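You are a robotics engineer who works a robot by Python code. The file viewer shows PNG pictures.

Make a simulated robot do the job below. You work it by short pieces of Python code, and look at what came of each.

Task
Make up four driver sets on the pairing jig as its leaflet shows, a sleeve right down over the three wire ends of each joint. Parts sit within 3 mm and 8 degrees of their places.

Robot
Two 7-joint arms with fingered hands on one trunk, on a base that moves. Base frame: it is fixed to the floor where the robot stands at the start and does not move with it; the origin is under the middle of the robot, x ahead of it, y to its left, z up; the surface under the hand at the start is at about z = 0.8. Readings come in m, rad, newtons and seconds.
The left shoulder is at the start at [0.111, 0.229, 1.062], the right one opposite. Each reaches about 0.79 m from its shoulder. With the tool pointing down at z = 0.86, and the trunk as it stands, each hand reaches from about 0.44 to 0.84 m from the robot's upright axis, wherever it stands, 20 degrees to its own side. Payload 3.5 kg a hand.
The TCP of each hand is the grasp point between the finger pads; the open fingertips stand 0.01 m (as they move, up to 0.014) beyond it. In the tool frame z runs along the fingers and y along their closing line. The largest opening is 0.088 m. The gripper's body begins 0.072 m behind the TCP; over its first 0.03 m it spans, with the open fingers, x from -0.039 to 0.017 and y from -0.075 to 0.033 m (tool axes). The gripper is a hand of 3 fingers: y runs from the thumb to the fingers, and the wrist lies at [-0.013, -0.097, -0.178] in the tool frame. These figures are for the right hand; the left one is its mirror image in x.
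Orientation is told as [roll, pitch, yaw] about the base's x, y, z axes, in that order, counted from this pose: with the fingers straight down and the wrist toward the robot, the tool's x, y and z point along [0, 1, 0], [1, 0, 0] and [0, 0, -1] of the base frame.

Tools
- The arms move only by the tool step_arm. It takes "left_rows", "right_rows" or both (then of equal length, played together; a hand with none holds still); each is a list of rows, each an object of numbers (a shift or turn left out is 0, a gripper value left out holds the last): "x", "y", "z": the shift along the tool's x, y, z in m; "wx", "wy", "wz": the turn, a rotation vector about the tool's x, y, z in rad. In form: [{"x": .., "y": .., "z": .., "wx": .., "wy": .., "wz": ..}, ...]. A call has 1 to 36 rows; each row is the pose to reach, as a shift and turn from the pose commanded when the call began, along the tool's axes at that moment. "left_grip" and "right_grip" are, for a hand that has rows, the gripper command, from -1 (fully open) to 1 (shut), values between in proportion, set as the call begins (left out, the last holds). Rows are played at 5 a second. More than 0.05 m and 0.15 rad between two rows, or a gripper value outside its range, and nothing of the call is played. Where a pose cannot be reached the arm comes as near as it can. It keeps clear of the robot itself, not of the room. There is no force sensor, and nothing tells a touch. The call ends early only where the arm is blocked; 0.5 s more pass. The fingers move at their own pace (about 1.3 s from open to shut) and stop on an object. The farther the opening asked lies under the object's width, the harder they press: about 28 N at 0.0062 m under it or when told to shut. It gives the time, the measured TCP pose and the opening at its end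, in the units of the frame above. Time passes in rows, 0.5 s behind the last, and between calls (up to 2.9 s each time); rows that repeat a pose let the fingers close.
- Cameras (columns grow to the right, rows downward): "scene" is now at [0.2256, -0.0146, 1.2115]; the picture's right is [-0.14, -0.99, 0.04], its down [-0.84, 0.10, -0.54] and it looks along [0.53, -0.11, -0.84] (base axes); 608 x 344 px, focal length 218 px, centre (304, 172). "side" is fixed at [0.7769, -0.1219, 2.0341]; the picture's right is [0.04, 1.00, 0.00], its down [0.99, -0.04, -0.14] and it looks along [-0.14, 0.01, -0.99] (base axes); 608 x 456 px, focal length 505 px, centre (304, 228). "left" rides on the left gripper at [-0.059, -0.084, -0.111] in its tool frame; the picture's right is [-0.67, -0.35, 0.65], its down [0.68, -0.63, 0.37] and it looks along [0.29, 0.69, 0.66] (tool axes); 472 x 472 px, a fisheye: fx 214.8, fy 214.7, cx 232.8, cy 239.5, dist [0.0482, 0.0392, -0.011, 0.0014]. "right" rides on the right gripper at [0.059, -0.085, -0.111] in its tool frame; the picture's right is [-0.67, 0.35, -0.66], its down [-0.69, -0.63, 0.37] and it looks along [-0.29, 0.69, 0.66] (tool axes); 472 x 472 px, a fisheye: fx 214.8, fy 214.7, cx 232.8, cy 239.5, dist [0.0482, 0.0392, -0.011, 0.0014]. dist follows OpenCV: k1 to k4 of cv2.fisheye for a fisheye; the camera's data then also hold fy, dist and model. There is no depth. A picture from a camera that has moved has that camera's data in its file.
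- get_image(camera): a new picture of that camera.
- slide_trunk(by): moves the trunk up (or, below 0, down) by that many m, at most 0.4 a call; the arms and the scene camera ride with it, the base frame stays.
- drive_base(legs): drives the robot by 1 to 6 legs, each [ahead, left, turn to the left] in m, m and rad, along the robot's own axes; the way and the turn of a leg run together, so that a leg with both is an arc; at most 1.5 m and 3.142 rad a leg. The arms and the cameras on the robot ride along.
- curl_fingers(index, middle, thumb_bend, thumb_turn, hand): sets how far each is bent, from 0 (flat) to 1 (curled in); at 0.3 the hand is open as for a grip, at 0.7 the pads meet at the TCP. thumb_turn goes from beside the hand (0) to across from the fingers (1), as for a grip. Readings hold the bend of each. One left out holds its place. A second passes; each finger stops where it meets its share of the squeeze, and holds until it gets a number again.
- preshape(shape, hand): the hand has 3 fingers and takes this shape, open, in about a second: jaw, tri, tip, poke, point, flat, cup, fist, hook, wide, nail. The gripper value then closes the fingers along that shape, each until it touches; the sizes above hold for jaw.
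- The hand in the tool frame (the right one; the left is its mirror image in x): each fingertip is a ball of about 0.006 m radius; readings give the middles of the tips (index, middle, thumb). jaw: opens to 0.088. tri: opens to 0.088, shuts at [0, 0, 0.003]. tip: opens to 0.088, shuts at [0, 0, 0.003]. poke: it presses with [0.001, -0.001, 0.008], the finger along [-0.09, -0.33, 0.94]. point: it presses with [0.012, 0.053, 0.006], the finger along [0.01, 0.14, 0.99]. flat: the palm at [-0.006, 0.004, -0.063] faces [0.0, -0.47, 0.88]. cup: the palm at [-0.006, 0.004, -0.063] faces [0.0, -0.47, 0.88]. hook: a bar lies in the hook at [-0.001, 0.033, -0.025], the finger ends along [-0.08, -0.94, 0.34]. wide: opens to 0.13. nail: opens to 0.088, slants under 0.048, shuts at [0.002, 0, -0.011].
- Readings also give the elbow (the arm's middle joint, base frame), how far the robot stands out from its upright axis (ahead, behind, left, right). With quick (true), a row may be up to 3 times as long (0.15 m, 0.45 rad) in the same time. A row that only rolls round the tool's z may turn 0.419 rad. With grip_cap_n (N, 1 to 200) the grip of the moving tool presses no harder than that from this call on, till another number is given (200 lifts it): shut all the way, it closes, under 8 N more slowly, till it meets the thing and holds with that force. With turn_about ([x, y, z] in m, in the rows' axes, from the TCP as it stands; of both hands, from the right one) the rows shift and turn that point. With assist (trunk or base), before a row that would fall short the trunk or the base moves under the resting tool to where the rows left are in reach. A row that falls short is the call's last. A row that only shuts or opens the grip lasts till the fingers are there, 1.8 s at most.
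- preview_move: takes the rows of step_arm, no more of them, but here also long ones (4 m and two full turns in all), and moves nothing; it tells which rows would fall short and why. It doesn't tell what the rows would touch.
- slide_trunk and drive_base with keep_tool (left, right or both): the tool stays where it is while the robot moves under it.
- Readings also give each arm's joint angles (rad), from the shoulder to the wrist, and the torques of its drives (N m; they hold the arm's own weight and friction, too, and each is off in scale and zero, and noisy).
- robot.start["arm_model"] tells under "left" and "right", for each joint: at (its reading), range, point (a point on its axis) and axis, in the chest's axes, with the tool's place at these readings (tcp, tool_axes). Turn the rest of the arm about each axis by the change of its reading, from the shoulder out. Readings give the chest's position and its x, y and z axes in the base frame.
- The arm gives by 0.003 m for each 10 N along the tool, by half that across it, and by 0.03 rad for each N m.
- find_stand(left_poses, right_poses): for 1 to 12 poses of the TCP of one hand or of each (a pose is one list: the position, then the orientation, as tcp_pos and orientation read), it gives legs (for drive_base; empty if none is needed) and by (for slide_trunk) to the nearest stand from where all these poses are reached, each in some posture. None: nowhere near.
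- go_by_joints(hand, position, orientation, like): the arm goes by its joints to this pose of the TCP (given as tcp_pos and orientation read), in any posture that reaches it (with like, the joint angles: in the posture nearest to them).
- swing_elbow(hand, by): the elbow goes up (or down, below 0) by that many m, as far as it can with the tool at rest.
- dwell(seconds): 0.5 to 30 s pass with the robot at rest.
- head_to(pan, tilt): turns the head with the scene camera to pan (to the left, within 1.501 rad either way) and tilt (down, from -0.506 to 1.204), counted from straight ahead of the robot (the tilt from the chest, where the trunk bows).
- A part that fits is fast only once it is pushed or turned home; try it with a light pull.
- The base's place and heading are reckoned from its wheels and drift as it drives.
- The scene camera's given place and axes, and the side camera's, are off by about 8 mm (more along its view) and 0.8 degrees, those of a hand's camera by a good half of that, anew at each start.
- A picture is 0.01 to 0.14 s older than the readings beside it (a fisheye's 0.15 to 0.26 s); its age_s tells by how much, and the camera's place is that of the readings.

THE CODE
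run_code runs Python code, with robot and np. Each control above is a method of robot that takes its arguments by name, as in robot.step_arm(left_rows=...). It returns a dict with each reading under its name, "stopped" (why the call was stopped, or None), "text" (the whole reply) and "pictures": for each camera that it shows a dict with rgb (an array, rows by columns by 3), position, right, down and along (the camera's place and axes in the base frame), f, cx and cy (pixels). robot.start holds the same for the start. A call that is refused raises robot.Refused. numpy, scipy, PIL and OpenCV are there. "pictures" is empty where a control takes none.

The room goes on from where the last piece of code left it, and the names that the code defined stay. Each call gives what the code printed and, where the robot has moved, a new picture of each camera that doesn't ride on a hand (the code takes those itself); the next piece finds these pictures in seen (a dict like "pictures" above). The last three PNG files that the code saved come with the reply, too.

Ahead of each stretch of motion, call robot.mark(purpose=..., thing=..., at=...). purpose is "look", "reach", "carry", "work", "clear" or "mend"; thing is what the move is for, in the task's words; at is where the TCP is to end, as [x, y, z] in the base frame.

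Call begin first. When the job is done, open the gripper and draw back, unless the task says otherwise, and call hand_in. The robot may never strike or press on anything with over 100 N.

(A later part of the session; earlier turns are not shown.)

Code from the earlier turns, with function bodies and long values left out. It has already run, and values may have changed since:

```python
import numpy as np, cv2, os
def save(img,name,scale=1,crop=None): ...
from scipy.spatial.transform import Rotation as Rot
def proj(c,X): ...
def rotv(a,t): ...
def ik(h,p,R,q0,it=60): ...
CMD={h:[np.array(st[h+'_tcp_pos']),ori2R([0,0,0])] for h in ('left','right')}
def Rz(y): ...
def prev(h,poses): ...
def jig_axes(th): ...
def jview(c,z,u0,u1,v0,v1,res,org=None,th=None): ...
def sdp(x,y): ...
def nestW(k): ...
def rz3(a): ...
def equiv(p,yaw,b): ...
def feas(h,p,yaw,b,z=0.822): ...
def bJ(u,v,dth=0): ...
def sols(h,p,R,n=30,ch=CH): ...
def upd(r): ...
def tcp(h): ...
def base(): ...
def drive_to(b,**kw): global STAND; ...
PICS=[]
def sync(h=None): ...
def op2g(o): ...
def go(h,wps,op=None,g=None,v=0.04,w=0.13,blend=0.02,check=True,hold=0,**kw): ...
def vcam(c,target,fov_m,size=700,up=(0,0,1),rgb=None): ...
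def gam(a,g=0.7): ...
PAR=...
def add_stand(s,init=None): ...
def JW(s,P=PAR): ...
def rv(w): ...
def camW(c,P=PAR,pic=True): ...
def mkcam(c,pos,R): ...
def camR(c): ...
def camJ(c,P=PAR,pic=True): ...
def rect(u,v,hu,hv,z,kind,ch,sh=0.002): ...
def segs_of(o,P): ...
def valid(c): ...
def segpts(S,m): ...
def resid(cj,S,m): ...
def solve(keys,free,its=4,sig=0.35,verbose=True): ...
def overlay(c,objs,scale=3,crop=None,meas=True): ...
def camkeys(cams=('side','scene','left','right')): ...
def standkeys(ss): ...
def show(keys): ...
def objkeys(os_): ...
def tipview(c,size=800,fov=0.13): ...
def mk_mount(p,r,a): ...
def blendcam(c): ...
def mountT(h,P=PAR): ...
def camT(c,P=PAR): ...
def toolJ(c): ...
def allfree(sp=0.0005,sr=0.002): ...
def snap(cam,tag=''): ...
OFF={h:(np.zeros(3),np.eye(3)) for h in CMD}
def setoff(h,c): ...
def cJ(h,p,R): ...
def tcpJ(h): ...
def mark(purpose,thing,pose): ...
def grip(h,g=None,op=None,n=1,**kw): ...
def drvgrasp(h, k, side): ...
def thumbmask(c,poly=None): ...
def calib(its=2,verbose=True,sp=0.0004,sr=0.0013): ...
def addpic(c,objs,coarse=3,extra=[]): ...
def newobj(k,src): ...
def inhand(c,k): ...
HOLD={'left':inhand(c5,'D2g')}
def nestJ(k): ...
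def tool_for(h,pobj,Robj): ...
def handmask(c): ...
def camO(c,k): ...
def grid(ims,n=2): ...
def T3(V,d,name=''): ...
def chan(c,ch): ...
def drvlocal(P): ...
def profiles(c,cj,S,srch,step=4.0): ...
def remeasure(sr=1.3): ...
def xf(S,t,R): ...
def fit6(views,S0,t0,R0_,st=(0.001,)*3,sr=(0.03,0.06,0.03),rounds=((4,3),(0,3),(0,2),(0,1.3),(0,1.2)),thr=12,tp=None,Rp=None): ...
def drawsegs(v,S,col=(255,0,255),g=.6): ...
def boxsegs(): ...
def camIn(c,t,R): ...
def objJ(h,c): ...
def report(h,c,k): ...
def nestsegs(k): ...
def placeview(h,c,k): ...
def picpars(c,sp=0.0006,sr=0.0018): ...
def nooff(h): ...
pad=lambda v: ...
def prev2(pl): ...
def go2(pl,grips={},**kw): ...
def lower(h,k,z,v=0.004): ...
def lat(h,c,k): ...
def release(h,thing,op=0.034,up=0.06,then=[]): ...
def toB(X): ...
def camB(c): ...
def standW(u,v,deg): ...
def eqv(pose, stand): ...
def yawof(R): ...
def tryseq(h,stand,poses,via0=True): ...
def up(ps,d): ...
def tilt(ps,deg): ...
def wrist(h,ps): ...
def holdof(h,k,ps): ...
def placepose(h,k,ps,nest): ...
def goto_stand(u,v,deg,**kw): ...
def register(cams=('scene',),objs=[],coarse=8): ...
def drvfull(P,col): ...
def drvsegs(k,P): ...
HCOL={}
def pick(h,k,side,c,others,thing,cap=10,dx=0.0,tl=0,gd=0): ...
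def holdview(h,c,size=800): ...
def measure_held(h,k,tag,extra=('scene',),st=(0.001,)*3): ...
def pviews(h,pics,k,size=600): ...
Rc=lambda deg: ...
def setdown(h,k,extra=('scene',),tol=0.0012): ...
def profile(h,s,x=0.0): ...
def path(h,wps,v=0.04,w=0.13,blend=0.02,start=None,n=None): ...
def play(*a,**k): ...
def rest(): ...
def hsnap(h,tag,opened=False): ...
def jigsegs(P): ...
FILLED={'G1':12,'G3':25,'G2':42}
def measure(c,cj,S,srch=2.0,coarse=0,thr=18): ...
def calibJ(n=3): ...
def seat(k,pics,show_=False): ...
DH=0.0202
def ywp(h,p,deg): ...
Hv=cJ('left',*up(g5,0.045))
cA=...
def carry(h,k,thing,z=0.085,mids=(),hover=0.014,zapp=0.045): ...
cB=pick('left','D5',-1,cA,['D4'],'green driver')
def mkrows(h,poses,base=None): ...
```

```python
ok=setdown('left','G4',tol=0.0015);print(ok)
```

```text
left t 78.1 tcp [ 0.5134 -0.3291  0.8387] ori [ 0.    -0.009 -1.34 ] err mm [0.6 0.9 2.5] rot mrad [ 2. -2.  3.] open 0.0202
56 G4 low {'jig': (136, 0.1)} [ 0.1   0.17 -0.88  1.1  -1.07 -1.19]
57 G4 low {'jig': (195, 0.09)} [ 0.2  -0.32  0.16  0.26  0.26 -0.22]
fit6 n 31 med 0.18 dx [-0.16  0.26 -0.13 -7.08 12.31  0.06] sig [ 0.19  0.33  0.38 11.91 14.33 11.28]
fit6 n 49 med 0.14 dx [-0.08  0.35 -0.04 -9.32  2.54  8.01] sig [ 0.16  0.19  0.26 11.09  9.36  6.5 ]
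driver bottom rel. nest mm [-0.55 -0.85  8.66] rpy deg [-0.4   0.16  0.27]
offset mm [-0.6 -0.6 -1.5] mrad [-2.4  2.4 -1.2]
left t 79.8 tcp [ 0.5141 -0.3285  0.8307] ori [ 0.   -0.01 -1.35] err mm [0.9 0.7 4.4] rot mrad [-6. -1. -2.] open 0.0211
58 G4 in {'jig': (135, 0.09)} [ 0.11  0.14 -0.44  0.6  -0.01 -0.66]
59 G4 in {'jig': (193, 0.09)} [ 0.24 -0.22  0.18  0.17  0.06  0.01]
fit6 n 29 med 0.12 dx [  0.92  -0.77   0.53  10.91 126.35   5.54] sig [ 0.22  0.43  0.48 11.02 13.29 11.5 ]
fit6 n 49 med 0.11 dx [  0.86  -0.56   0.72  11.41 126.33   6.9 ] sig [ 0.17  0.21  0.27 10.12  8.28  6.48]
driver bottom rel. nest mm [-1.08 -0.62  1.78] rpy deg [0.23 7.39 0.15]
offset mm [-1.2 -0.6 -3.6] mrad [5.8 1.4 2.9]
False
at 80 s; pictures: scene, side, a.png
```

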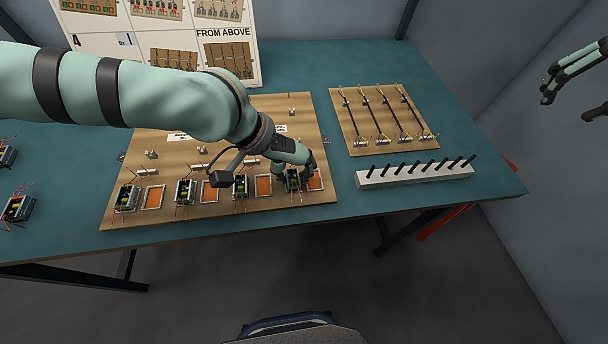

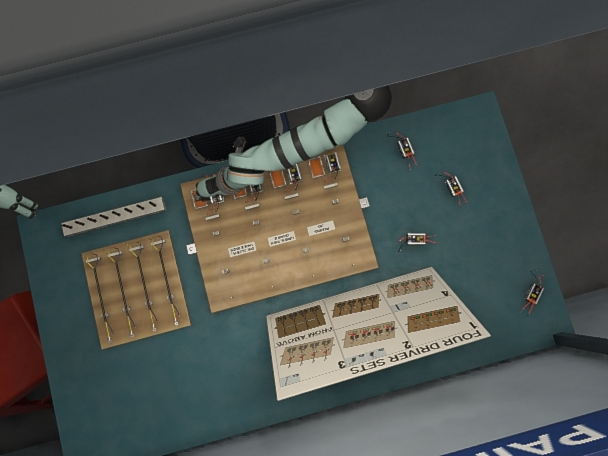

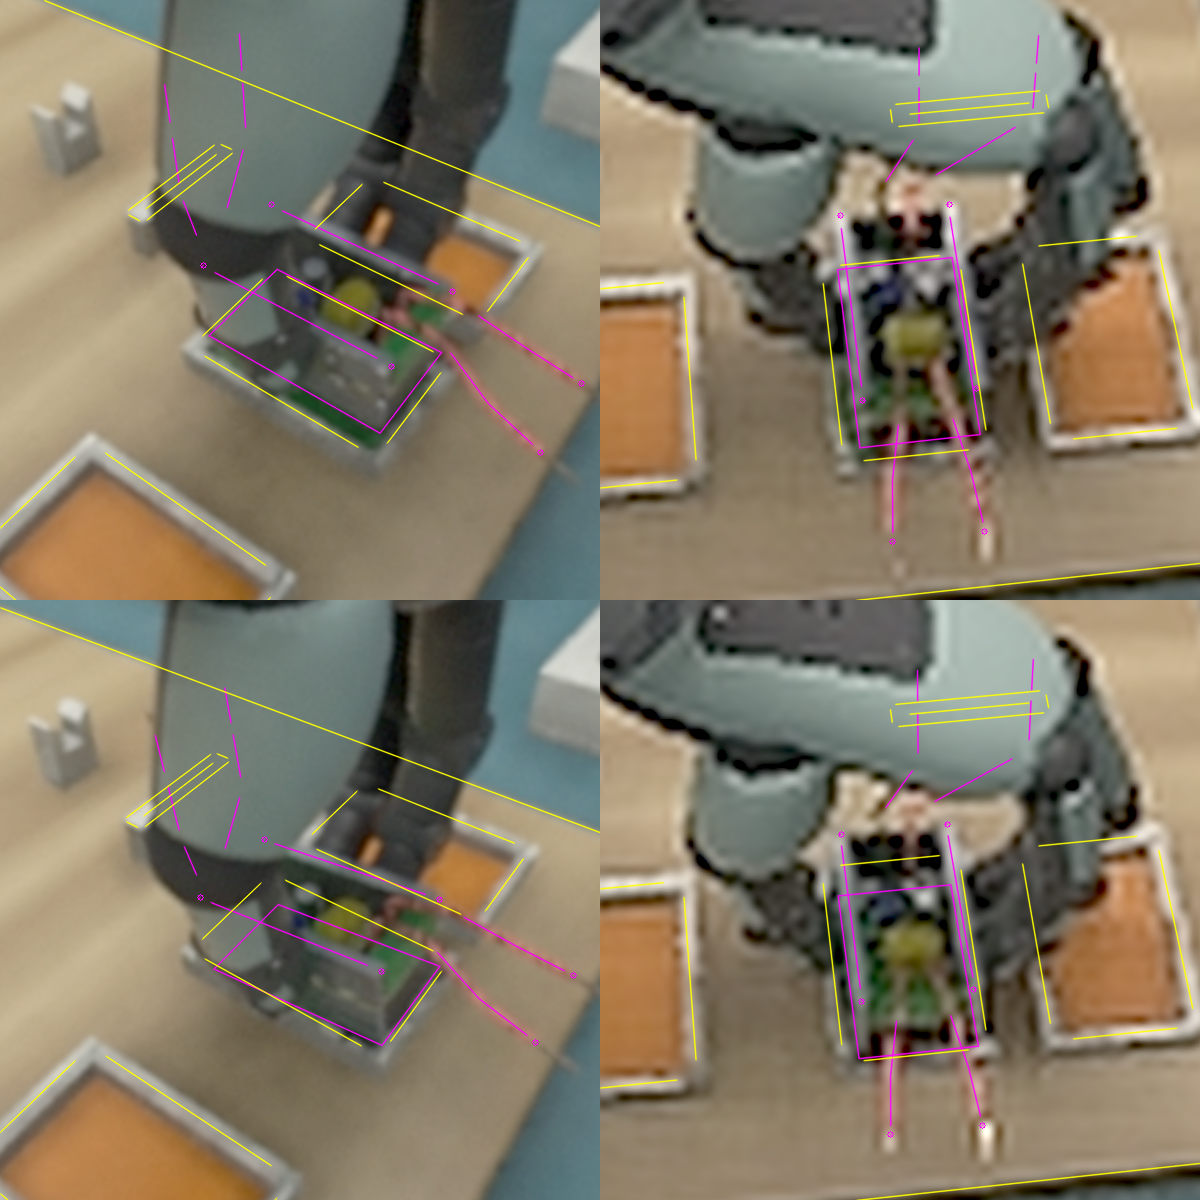

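```python
c=PICS[58];po,Ro=objJ('left',c)
w1=cJ('left',*tool_for('left',po+[0.0011,0.0006,0.0005],Ro))
w1=(w1[0]+[0,0,0.002],w1[1])   # take the pressure off as well
OFF['left']=(np.array([-0.0008,-0.0006,-0.0015]),OFF['left'][1])
w2=cJ('left',*tool_for('left',nestJ('G4')+[0.0003,0,DH+0.001],np.eye(3)))
w3=cJ('left',*tool_for('left',nestJ('G4')+[0.0002,0,DH-0.001],np.eye(3)))
mark('mend','green driver',w3)
play({'left':path('left',[w1],v=0.002)+path('left',[w2,w3],v=0.002,w=0.04,blend=0,start=w1)})
pc=measure_held('left','G4','G4 in2',st=(0.0007,)*3);save(pviews('left',pc,'G4'),'a.png')
```

```text
left t 82.2 tcp [ 0.5134 -0.3283  0.8276] ori [ 0.125 -0.008 -1.352] err mm [0.9 0.4 2. ] rot mrad [-1.  5. -0.] open 0.0219
60 G4 in2 {'jig': (135, 0.08)} [-0.55  0.64  0.2  -0.3   0.33 -0.65]
61 G4 in2 {'jig': (178, 0.08)} [ 0.1  -0.21  0.1   0.32 -0.04 -0.05]
fit6 n 30 med 0.08 dx [ -0.3    0.18  -0.29  -5.22 -16.55   4.61] sig [ 0.24  0.43  0.47 10.99 13.74 11.75]
fit6 n 44 med 0.08 dx [ -0.4    0.15  -0.32  -6.45 -15.45   2.64] sig [ 0.18  0.25  0.3  10.21 10.46  8.4 ]
driver bottom rel. nest mm [-0.33 -0.08 -0.25] rpy deg [-0.06 -0.56  0.24]
offset mm [-0.5 -0.3 -2.6] mrad [ 1.7 -5.3  1.3]
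at 83 s; pictures: scene, side, a.png
```

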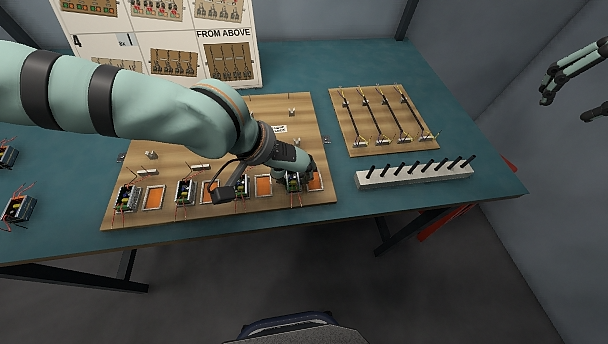

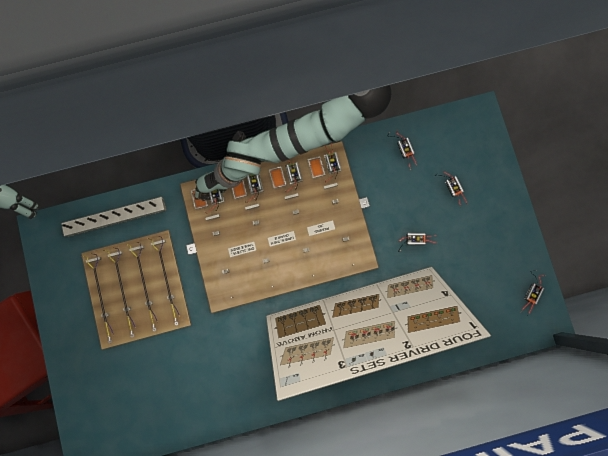

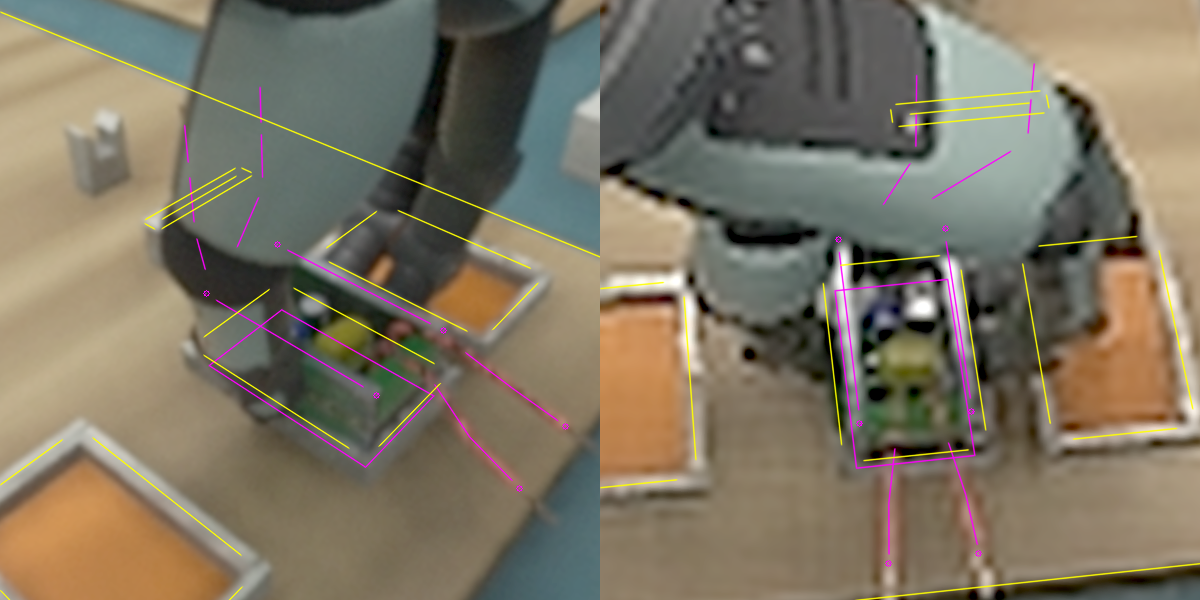

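```python
def goto_driver(h,k,side,thing,op_rel=0.030,tl=0,mids=((0.33,0.04),(0.66,0.04)),z=0.095):
    p0,R0_=CMD[h];st0=(p0+[0,0,0.0015],R0_);mark('clear',thing,p0+[0,0,0.05])
    pa=[st0]*2+path(h,[(p0+[0,0,0.03],R0_)],v=0.012,start=st0)
    nooff(h);g=tilt(drvgrasp(h,k,side),tl);p,R=tcpJ(h);y0=yawof(R);y1=yawof(g[1]);Hv=cJ(h,*up(g,0.045))
    wps=[(p0+[0,0,0.06],R0_)]
    for f,du in mids:
        q=p+(g[0]-p)*f;wps.append(cJ(h,[q[0]+du,q[1],z],Rz(y0+(y1-y0)*f)))
    wps+=[up(Hv,0.025),Hv];pb=path(h,wps,blend=0.025,w=0.135,start=pa[-1])
    t=prev2({h:pa+pb})
    if 'fall short' in t: print('NOT MOVED',t);return
    play({h:pa},{h:op2g(op_rel)});mark('reach','orange driver',cJ(h,*g))
    return play({h:pb},{h:op2g(0.044)})
if goto_driver('left','D4',-1,'green driver'):
    cA=hsnap('left','D4 hover',True);addpic(cA,['jig','D4','D1','D3'],3,extra=objkeys(['D4']));show(objkeys(['D4']))
    s=snap('scene','G4 done');addpic(s,['jig'],2);seat('G4',[s])
    save(overlay(cA,['jig','D7','D4','D1','D3'],2.2),'b.png')
```

```text
left t 84.3 tcp [ 0.5126 -0.3288  0.8578] ori [ 0.126 -0.007 -1.351] err mm [ 0.1 -0.1  2.2] rot mrad [0. 4. 1.] open 0.0291
left t 90.4 tcp [0.5248 0.2659 0.8625] ori [0.001 0.001 1.95 ] err mm [0.5 1.7 1.1] rot mrad [-1.  1. -0.] open 0.0421
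62 D4 hover {'D4': (41, 0.06), 'D1': (36, 0.15), 'D3': (8, 0.12)} [-0.78 -0.05 -0.52 -0.31  0.84 -0.24]
D4_0=20.12(0.37) D4_1=446.71(0.29) D4_2=-2975.29(5.10)
63 G4 done {'jig': (263, 0.08)} [ 0.24 -0.17  0.24 -0.12  0.34  0.16]
fit6 n 24 med 0.05 dx [-0.07  0.12 -0.25  1.81  0.1  -3.44] sig [ 1.31  0.27  2.27 17.97 14.74  7.23]
G4 top centre rel. nest mm [-0.07  0.12 20.25] rpy deg [ 0.1   0.01 -0.2 ] black [-71.  13.] red [-71.  -10.9]
at 91 s; pictures: scene, side, b.png
```

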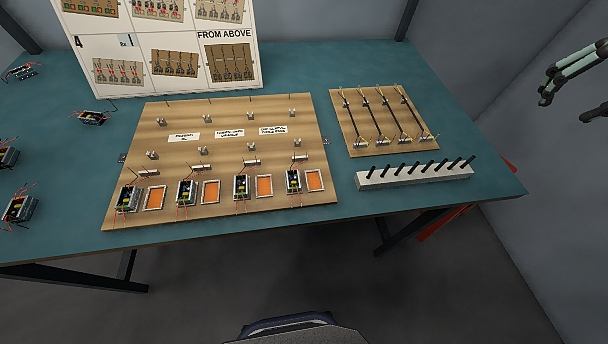

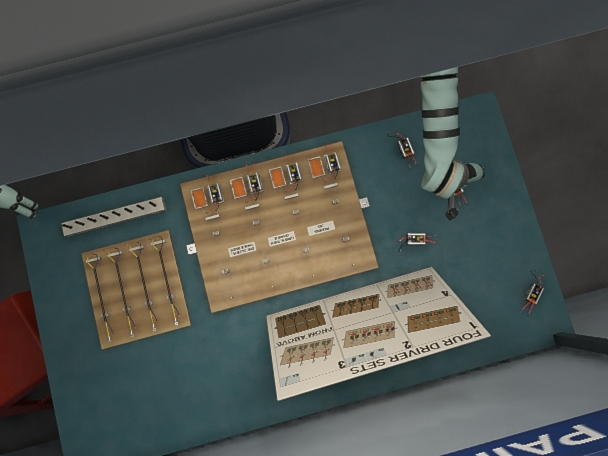

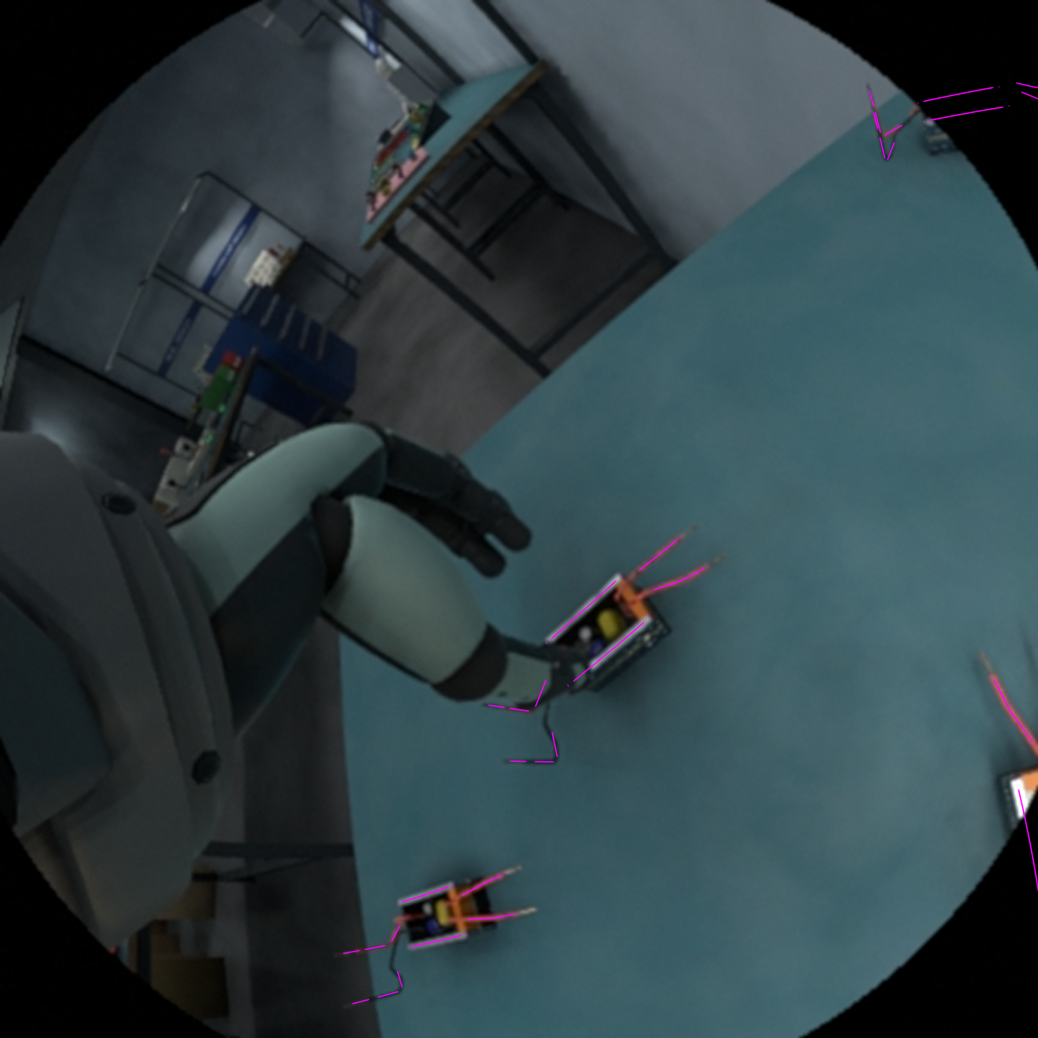

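```python
def carry(h,k,thing,z=0.095,mids=(),hover=0.014,zapp=0.05,dv=0.0):
    p,R=toolJ(PICS[[c['id'] for c in PICS if c['cam']==h][-1]]);pt,Rt=tool_for(h,nestJ(k)+[0,dv,DH+hover],np.eye(3))
    y0=yawof(R);y1=yawof(Rt);print('yaw',np.degrees([y0,y1]))
    wps=[cJ(h,np.r_[p[:2],z-0.02],R)]
    for f,du in mids or((0.33,0.03),(0.66,0.04)):
        q=p+(pt-p)*f;wps.append(cJ(h,[q[0]+du,q[1],z+0.005],Rz(y0+(y1-y0)*f)))
    nooff(h);OFF[h]=(np.array(CARRYOFF.get(h,[0,0,0.])),np.eye(3));T=cJ(h,pt,Rt);wps+=[up(T,zapp+0.005)];mark('carry',thing,cJ(h,*up((pt,Rt),-hover)))
    pa=path(h,wps,blend=0.025,w=0.135);pb=path(h,[T],v=0.018,start=pa[-1])
    return go2({h:pa+pb})
CARRYOFF={'left':[-0.0006,-0.0012,-0.001]}
def lower(h,k,z,v=0.004,d=(0,0),first=None):
    T=cJ(h,*tool_for(h,nestJ(k)+[d[0],d[1],DH+z],np.eye(3)))
    dz=CMD[h][0][2]-T[0][2];W=up(T,max(0,dz-0.0008))
    return go2({h:[W]+path(h,[T],v=v,start=W)})
cB=pick('left','D4',-1,cA,['D1'],'orange driver')
FILLED['O4']=len(PICS)
if cB:
    HOLD['left']=fit6([(cB,camT(cB))],drvfull(PAR,'O'),*HOLD['left'],st=(0.0007,)*3,sr=(0.015,0.015,0.06))
    if carry('left','O4','orange driver',dv=-0.0045):
        pc=measure_held('left','O4','O4 hover');save(pviews('left',pc,'O4',800),'a.png')
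```

```text
offset mm [ 0.4 -1.   0.2] mrad [-0.8 -0.9  1.3]
left t 92.7 tcp [0.5237 0.2635 0.8178] ori [ 0.    -0.002  1.958] err mm [-0.8  0.2  1.1] rot mrad [3. 2. 3.] open 0.0421
left t 94.2 tcp [0.5238 0.2634 0.8176] ori [ 0.    -0.001  1.958] err mm [-0.7  0.1  0.9] rot mrad [2. 1. 3.] open 0.021
[[-0.0054, 0.0162, 0.0032], [0.0095, 0.0166, 0.0035], [-0.0001, -0.017, 0.0033]]
64 D4 gripped {'D1': (37, 0.17), 'D4g': (49, 0.12)} [ 0.09 -0.12  0.49  0.4   0.9  -1.35]
hold [ 0.0007  0.     -0.0009] [-179.8105   -0.0127   -1.564 ]
offset mm [ 1.1 -0.6 -1.4] mrad [-3.7 -2.5 -1. ]
fit6 n 50 med 0.1 dx [ 0.03  0.   -0.02  8.81 -2.14  2.73] sig [0.18 0.23 0.28 6.73 8.11 6.01]
yaw [ 99.6598 -91.7197]
left t 102.4 tcp [ 0.5244 -0.3741  0.8435] ori [-0.001 -0.01  -1.383] err mm [0.4 0.7 0.7] rot mrad [ 2. -0.  1.] open 0.0193
65 O4 hover {'jig': (123, 0.1)} [ 0.2  -0.61 -0.55 -1.6   0.33 -1.22]
66 O4 hover {'jig': (186, 0.1)} [ 0.33 -0.29  0.09  0.26  0.25  0.06]
fit6 n 39 med 0.13 dx [-0.75  0.63 -0.1  -4.57 16.07  4.5 ] sig [ 0.18  0.26  0.31  8.38 10.66  7.82]
fit6 n 59 med 0.15 dx [-0.67  0.5  -0.24 -6.08 13.6   6.85] sig [0.16 0.18 0.23 7.7  7.76 5.46]
driver bottom rel. nest mm [-1.38 -5.92 13.62] rpy deg [-0.33  0.75  0.48]
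offset mm [-0.6  0.7 -0.9] mrad [-0.5  0.4 -1.5]
at 103 s; pictures: scene, side, a.png
```

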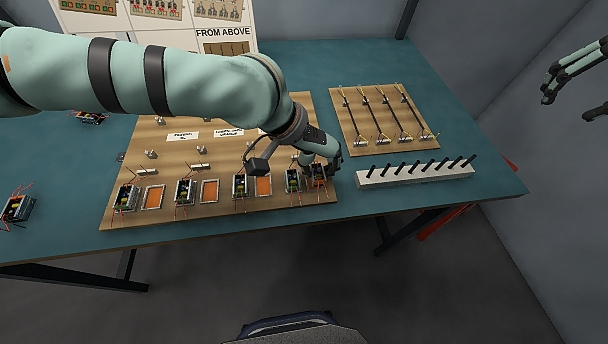

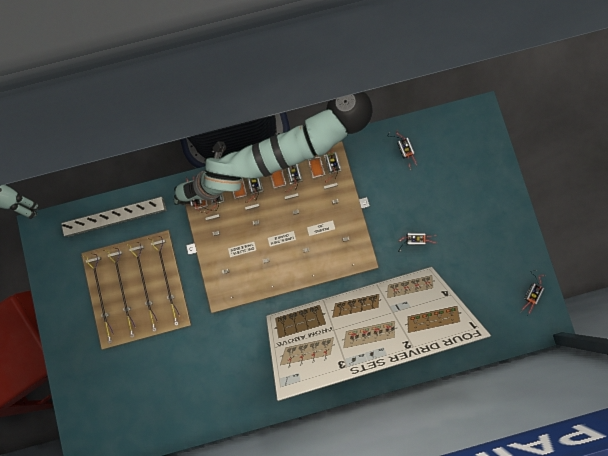

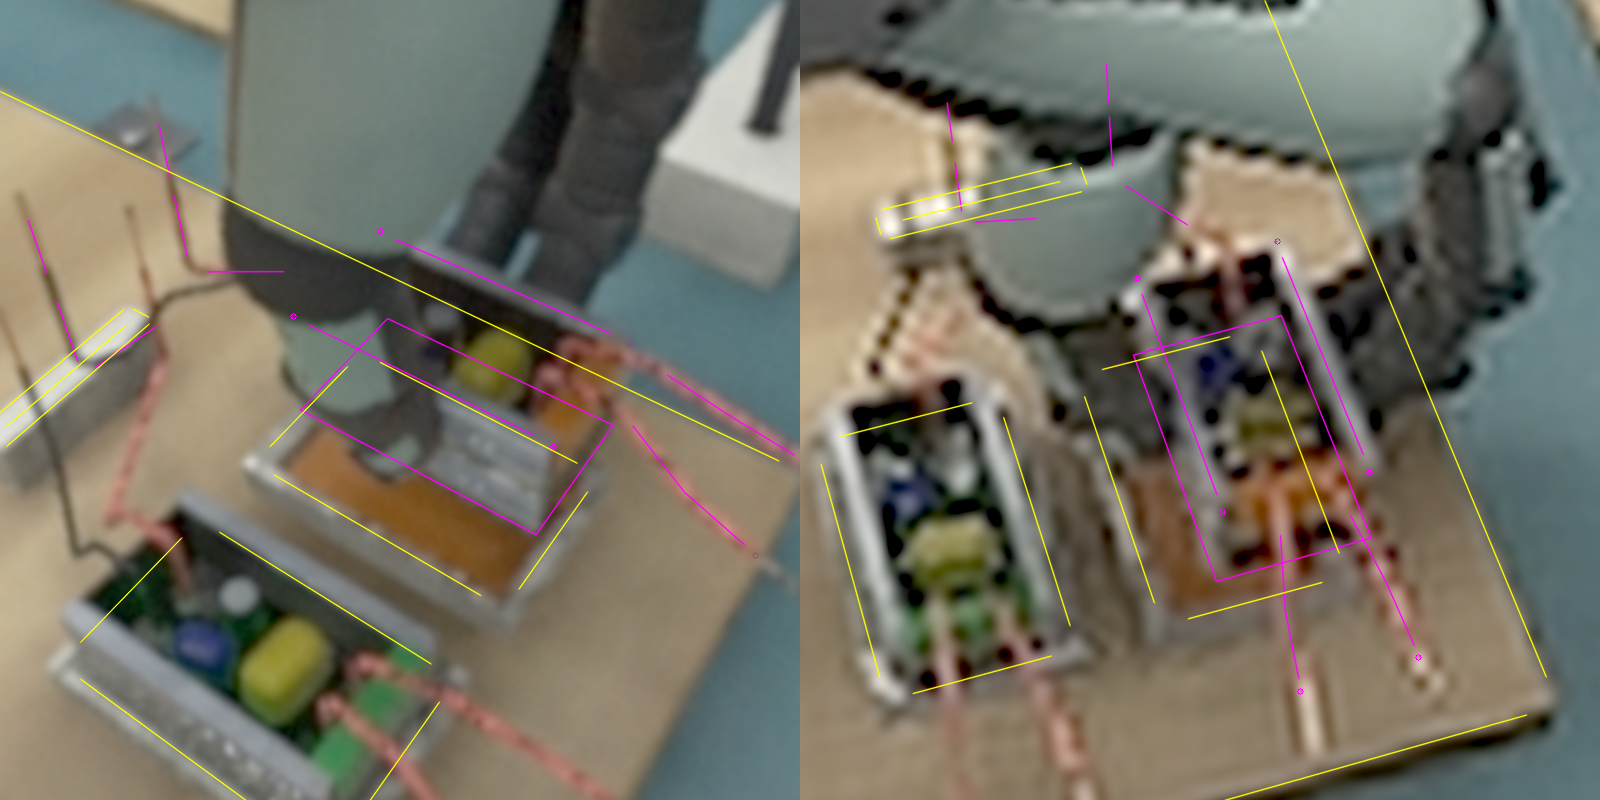

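```python
def setdown(h,k,extra=('scene',),tol=0.0013,d=(0,0),z=0.007):
    T=cJ(h,*tool_for(h,nestJ(k)+[d[0],d[1],DH+z],np.eye(3)))
    if not go(h,[up(T,0.002),T],v=0.003,blend=0): return
    pc=measure_held(h,k,k+' low',extra,st=(0.0005,)*3);e=lat(h,pc[0],k);ims=[pviews(h,pc,k)];ok=False
    if np.abs(e[:2]).max()<tol and lower(h,k,-0.001,0.003):
        pc=measure_held(h,k,k+' in',extra,st=(0.0007,)*3);ims.append(pviews(h,pc,k));ok=lat(h,pc[0],k)[2]<0.001
    save(np.vstack(ims),'a.png');return ok
print(setdown('left','O4',d=(0,-0.0004)))
```

```text
left t 104.1 tcp [ 0.5257 -0.3674  0.8361] ori [ 0.004 -0.01  -1.391] err mm [ 1.8  1.9 -0.1] rot mrad [-5.  6.  1.] open 0.0192
67 O4 low {'jig': (131, 0.12)} [-0.74 -0.55  0.64 -1.65 -1.68  0.29]
68 O4 low {'jig': (181, 0.1)} [ 0.31 -0.17 -0.    0.26  0.15 -0.06]
fit6 n 42 med 0.22 dx [ 0.72  0.14  0.28 43.03 18.48 -9.81] sig [0.19 0.24 0.29 7.8  9.5  7.3 ]
fit6 n 61 med 0.17 dx [ 0.78  0.01  0.16 40.43 17.28 -8.74] sig [0.16 0.17 0.22 7.43 7.03 5.17]
driver bottom rel. nest mm [0.62 1.31 7.08] rpy deg [ 1.91  1.36 -0.53]
offset mm [-0.6 -0.4 -0.8] mrad [ 7.7 -4.3 -0.9]
False
at 105 s; pictures: scene, side, a.png
```

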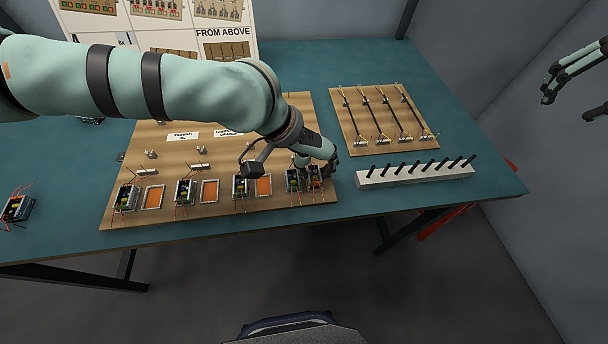

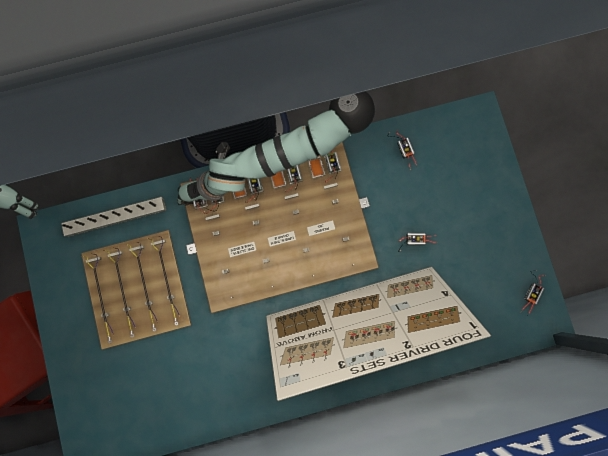

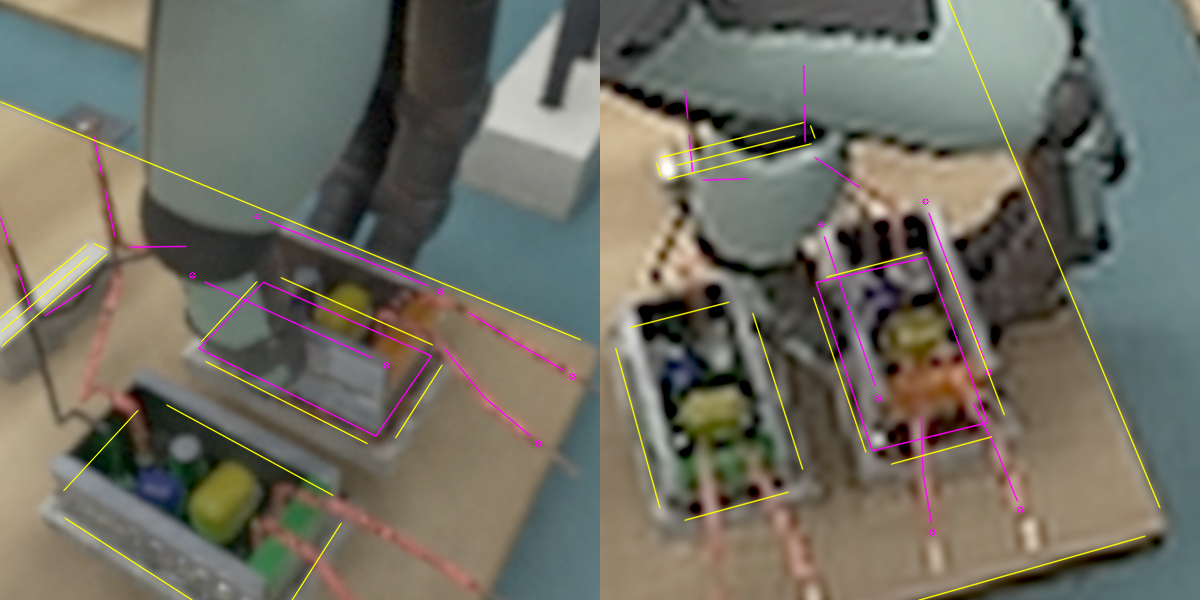

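```python
def held_fit(h,pics,S,st):
    c=pics[0];tl=toolJ(c);V=[(c,camT(c))]+[(s,camIn(s,*tl)) for s in pics[1:]]
    H0=HOLD[h];a=fit6(V[:1],S,*H0,st=st,sr=(0.015,0.05,0.03))
    if len(V)>1: a=fit6(V,S,*a,tp=H0[0],Rp=H0[1],st=st,sr=(0.015,0.05,0.03),rounds=((0,2),(0,1.5),(0,1.2)))
    HOLD[h]=a
def measure_held(h,k,tag,extra=('scene',),st=(0.001,)*3):
    c=hsnap(h,tag);addpic(c,['jig'],4);pics=[c]
    S=drvfull(PAR,HCOL[h]) if (HCOL[h]=='G' or 'hover' in tag) else drvlocal(PAR)
    for e in extra:
        s=snap(e,tag) if e=='scene' else hsnap(e,tag);addpic(s,['jig'],3);pics.append(s)
    held_fit(h,pics,S,st);report(h,c,k);setoff(h,c);return pics
HOLD['left']=inhand(PICS[64],'D4g');held_fit('left',[PICS[65],PICS[66]],drvfull(PAR,'O'),(0.001,)*3);report('left',PICS[65],'O4')
report('left',PICS[67],'O4')
held_fit('left',[PICS[67],PICS[68]],drvlocal(PAR),(0.0005,)*3);report('left',PICS[67],'O4')
save(np.vstack([pviews('left',[PICS[67],PICS[68]],'O4',800),np.hstack([gam(vcam(camT(PICS[i]),[0.005,0,0],0.12,800,up=(0,0,-1))['rgb'],.55) for i in (65,67)])]),'a.png')
```

```text
fit6 n 39 med 0.13 dx [-0.72  0.61 -0.13  2.54 13.15  7.64] sig [ 0.18  0.25  0.31  7.54 10.42  7.67]
fit6 n 59 med 0.15 dx [-0.65  0.5  -0.26  1.5  11.16  9.66] sig [0.16 0.18 0.23 7.03 7.68 5.41]
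driver bottom rel. nest mm [-1.38 -5.95 13.61] rpy deg [-0.39  0.74  0.48]
driver bottom rel. nest mm [0.19 0.44 6.91] rpy deg [-0.47  0.35 -0.04]
fit6 n 30 med 0.2 dx [  0.17   0.04  -0.13  20.98  47.45 -30.7 ] sig [ 0.23  0.34  0.37 10.74 14.79 12.45]
fit6 n 48 med 0.15 dx [  0.52  -0.14  -0.28  19.72  35.98 -20.22] sig [ 0.2   0.23  0.28 10.08 10.73  8.9 ]
driver bottom rel. nest mm [-0.01  0.71  6.65] rpy deg [ 0.64  2.41 -1.19]
at 105 s; pictures: a.png
```

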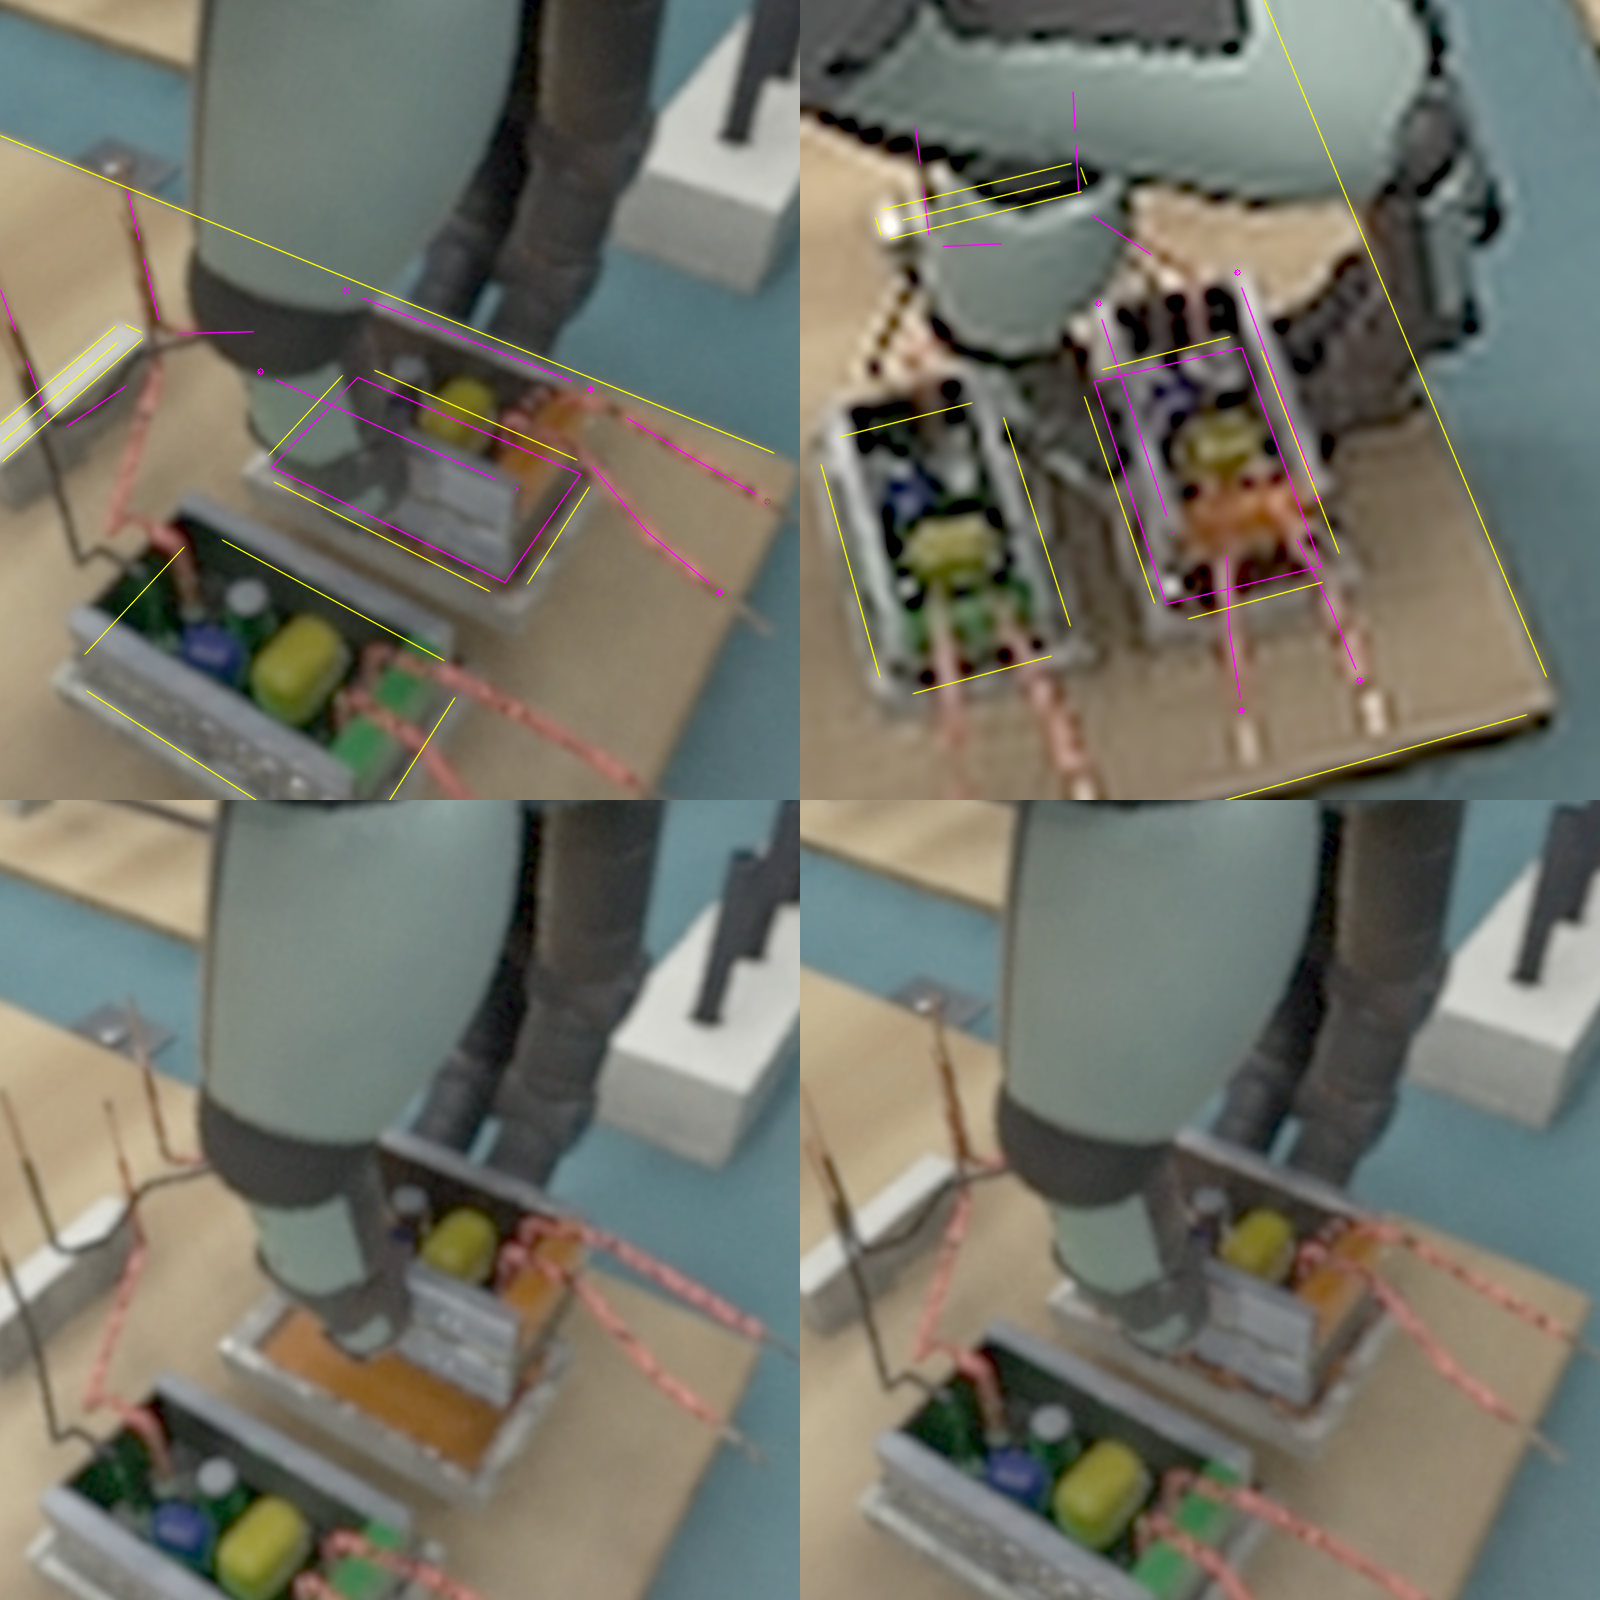

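```python
def restore(h,pid,obj,pics): 
    HOLD[h]=inhand(PICS[pid],obj);held_fit(h,pics,drvfull(PAR,HCOL[h]),(0.001,)*3)
restore('left',64,'D4g',[PICS[65],PICS[66]]);setoff('left',PICS[67])
def slip(h,ca,cb):
    out=[]
    for X in ([-0.006,0,-0.004],[-0.019,0,0],[-0.045,0.008,-0.004],[-0.045,-0.008,-0.004],[0.006,-0.004,-0.003]):
        uv=proj(camT(ca),HOLD[h][0]+HOLD[h][1]@np.array(X));x,y=np.round(uv).astype(int);r=7
        f=lambda c:cv2.resize((c['rgb'][...,0].astype(np.float32)-c['rgb'][...,1]*0.6-c['rgb'][...,2]*0.4)[y-r-4:y+r+4,x-r-4:x+r+4],None,fx=5,fy=5,interpolation=cv2.INTER_CUBIC)
        m=cv2.matchTemplate(f(cb),f(ca)[20:-20,20:-20],cv2.TM_CCOEFF_NORMED);_,mx,_,loc=cv2.minMaxLoc(m);out.append(((loc[0]-20)/5,(loc[1]-20)/5,round(mx,2)))
    print('slip px',out)
slip('left',PICS[65],PICS[67])
def look_held(h,k,tag,ref):
    c=hsnap(h,tag);addpic(c,['jig'],4);s=snap('scene',tag);addpic(s,['jig'],3);slip(h,ref,c);report(h,c,k);setoff(h,c);return [c,s]
lower('left','O4',-0.001,0.003)
pc=look_held('left','O4','O4 in',PICS[67]);save(pviews('left',pc,'O4',800),'a.png')
```

```text
fit6 n 39 med 0.13 dx [-0.72  0.61 -0.13  2.54 13.15  7.64] sig [ 0.18  0.25  0.31  7.54 10.42  7.67]
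fit6 n 59 med 0.15 dx [-0.65  0.5  -0.26  1.5  11.16  9.66] sig [0.16 0.18 0.23 7.03 7.68 5.41]
offset mm [-0.6 -0.4 -0.8] mrad [ 7.7 -4.3 -0.9]
Traceback (most recent call last):
  File "code54", line 12, in <module>
    slip('left',PICS[65],PICS[67])
    ~~~~^^^^^^^^^^^^^^^^^^^^^^^^^^
  File "code54", line 10, in slip
    m=cv2.matchTemplate(f(cb),f(ca)[20:-20,20:-20],cv2.TM_CCOEFF_NORMED);_,mx,_,loc=cv2.minMaxLoc(m);out.append(((loc[0]-20)/5,(loc[1]-20)/5,round(mx,2)))
cv2.error: OpenCV(4.12.0) /io/opencv/modules/imgproc/src/templmatch.cpp:1168: error: (-215:Assertion failed) (depth == CV_8U || depth == CV_32F) && type == _templ.type() && _img.dims() <= 2 in function 'matchTemplate'
at 105 s; pictures: none, as the robot has not moved
```

```python
def slip(h,ca,cb):
    out=[]
    for X in ([-0.006,0,-0.004],[-0.019,0,0],[-0.045,0.008,-0.004],[-0.045,-0.008,-0.004],[0.022,-0.004,-0.001]):
        uv=proj(camT(ca),HOLD[h][0]+HOLD[h][1]@np.array(X));x,y=np.round(uv).astype(int);r=7
        if not valid(ca)[y,x]: continue
        f=lambda c:cv2.resize((c['rgb'].astype(float)@[1,-0.6,-0.4]).astype(np.float32)[y-r-4:y+r+4,x-r-4:x+r+4].copy(),None,fx=5,fy=5,interpolation=cv2.INTER_CUBIC)
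        m=cv2.matchTemplate(f(cb),f(ca)[20:-20,20:-20].copy(),cv2.TM_CCOEFF_NORMED);_,mx,_,loc=cv2.minMaxLoc(m);out.append(((loc[0]-20)/5,(loc[1]-20)/5,round(mx,2)))
    print('slip px',out)
slip('left',PICS[65],PICS[67])
def look_held(h,k,tag,ref):
    c=hsnap(h,tag);addpic(c,['jig'],4);s=snap('scene',tag);addpic(s,['jig'],3);slip(h,ref,c);report(h,c,k);setoff(h,c);return [c,s]
lower('left','O4',-0.001,0.003)
pc=look_held('left','O4','O4 in',PICS[67]);save(pviews('left',pc,'O4',800),'a.png')
```

```text
slip px [(-0.2, 0.4, 0.99), (-0.2, 0.0, 0.81), (0.0, 0.0, 0.96), (-4.0, -4.0, 0.8)]
left t 105.9 tcp [ 0.5242 -0.3694  0.8304] ori [ 0.013 -0.001 -1.39 ] err mm [0.5 0.5 2.1] rot mrad [-4.  3.  2.] open 0.0188
69 O4 in {'jig': (126, 0.09)} [ 0.53  0.29 -0.37  0.25 -0.92 -1.56]
70 O4 in {'jig': (176, 0.09)} [ 0.36 -0.19  0.1   0.09  0.13  0.17]
slip px [(0.0, 0.0, 0.98), (-0.2, 0.2, 0.92), (0.0, 0.4, 0.98), (0.0, 0.4, 0.89)]
driver bottom rel. nest mm [-0.09 -0.27 -0.41] rpy deg [ 0.   -0.19  0.  ]
offset mm [-0.5 -0.1 -1.4] mrad [ 6.9 -1.  -0.9]
at 106 s; pictures: scene, side, a.png
```

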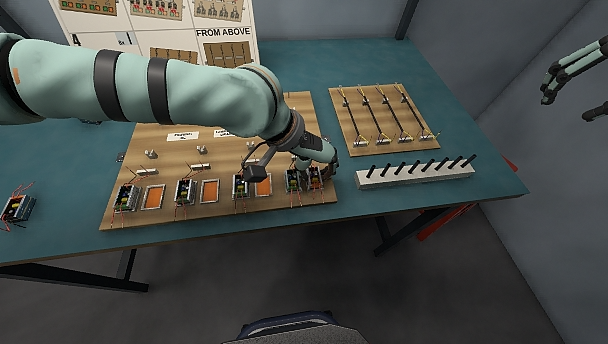

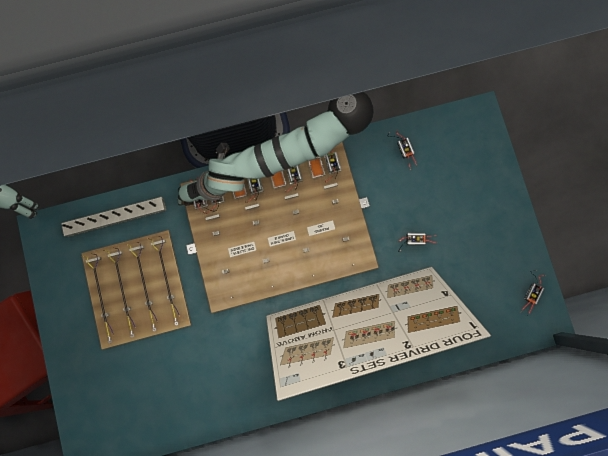

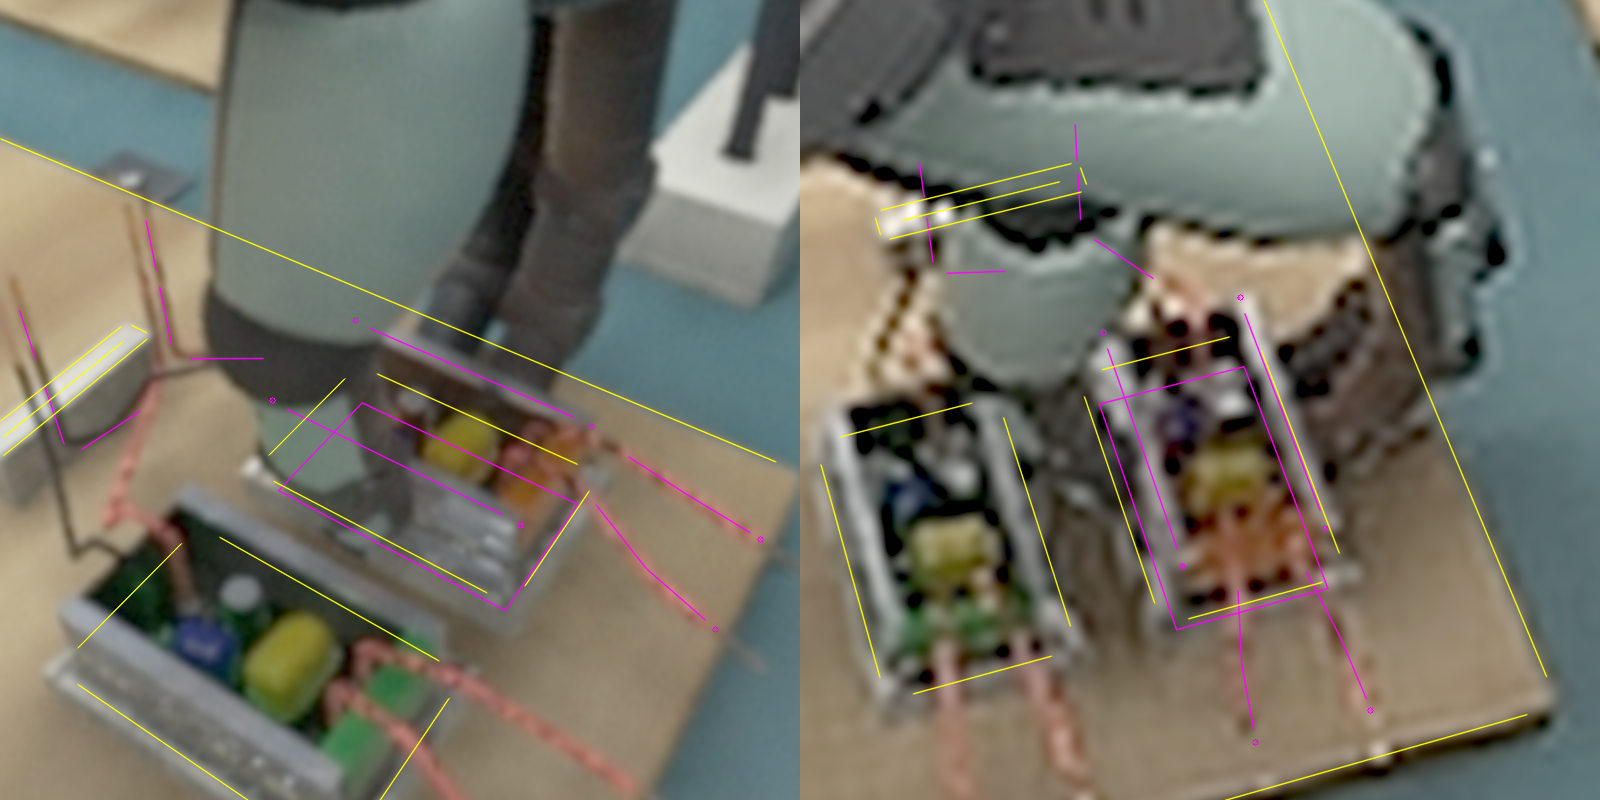

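```python
if goto_driver('left','D1',-1,'orange driver',op_rel=0.029,mids=((0.33,0.05),(0.7,0.06))):
    cA=hsnap('left','D1 hover',True);addpic(cA,['jig','D1','D3'],3,extra=objkeys(['D1']));show(objkeys(['D1']))
    s=snap('scene','O4 done');addpic(s,['jig'],2);seat('G4',[s]);seat('O4',[s])
    save(overlay(cA,['jig','D7','D1','D3'],2.2),'b.png')
```

```text
NOT MOVED left hand would fall short: row 32, 33 (row 32: joint 3, 7 at its end (1 is at the shoulder); short by 0.008 m and 0.035 rad; another posture of the arm reaches the last pose; with assist the robot looks for a place from which the rows are in reach)
left fingertips at the last pose, as now bent (base frame): [[0.42, 0.168, 0.859], [0.407, 0.164, 0.858], [0.425, 0.135, 0.859]]
at 106 s; pictures: scene, side
```

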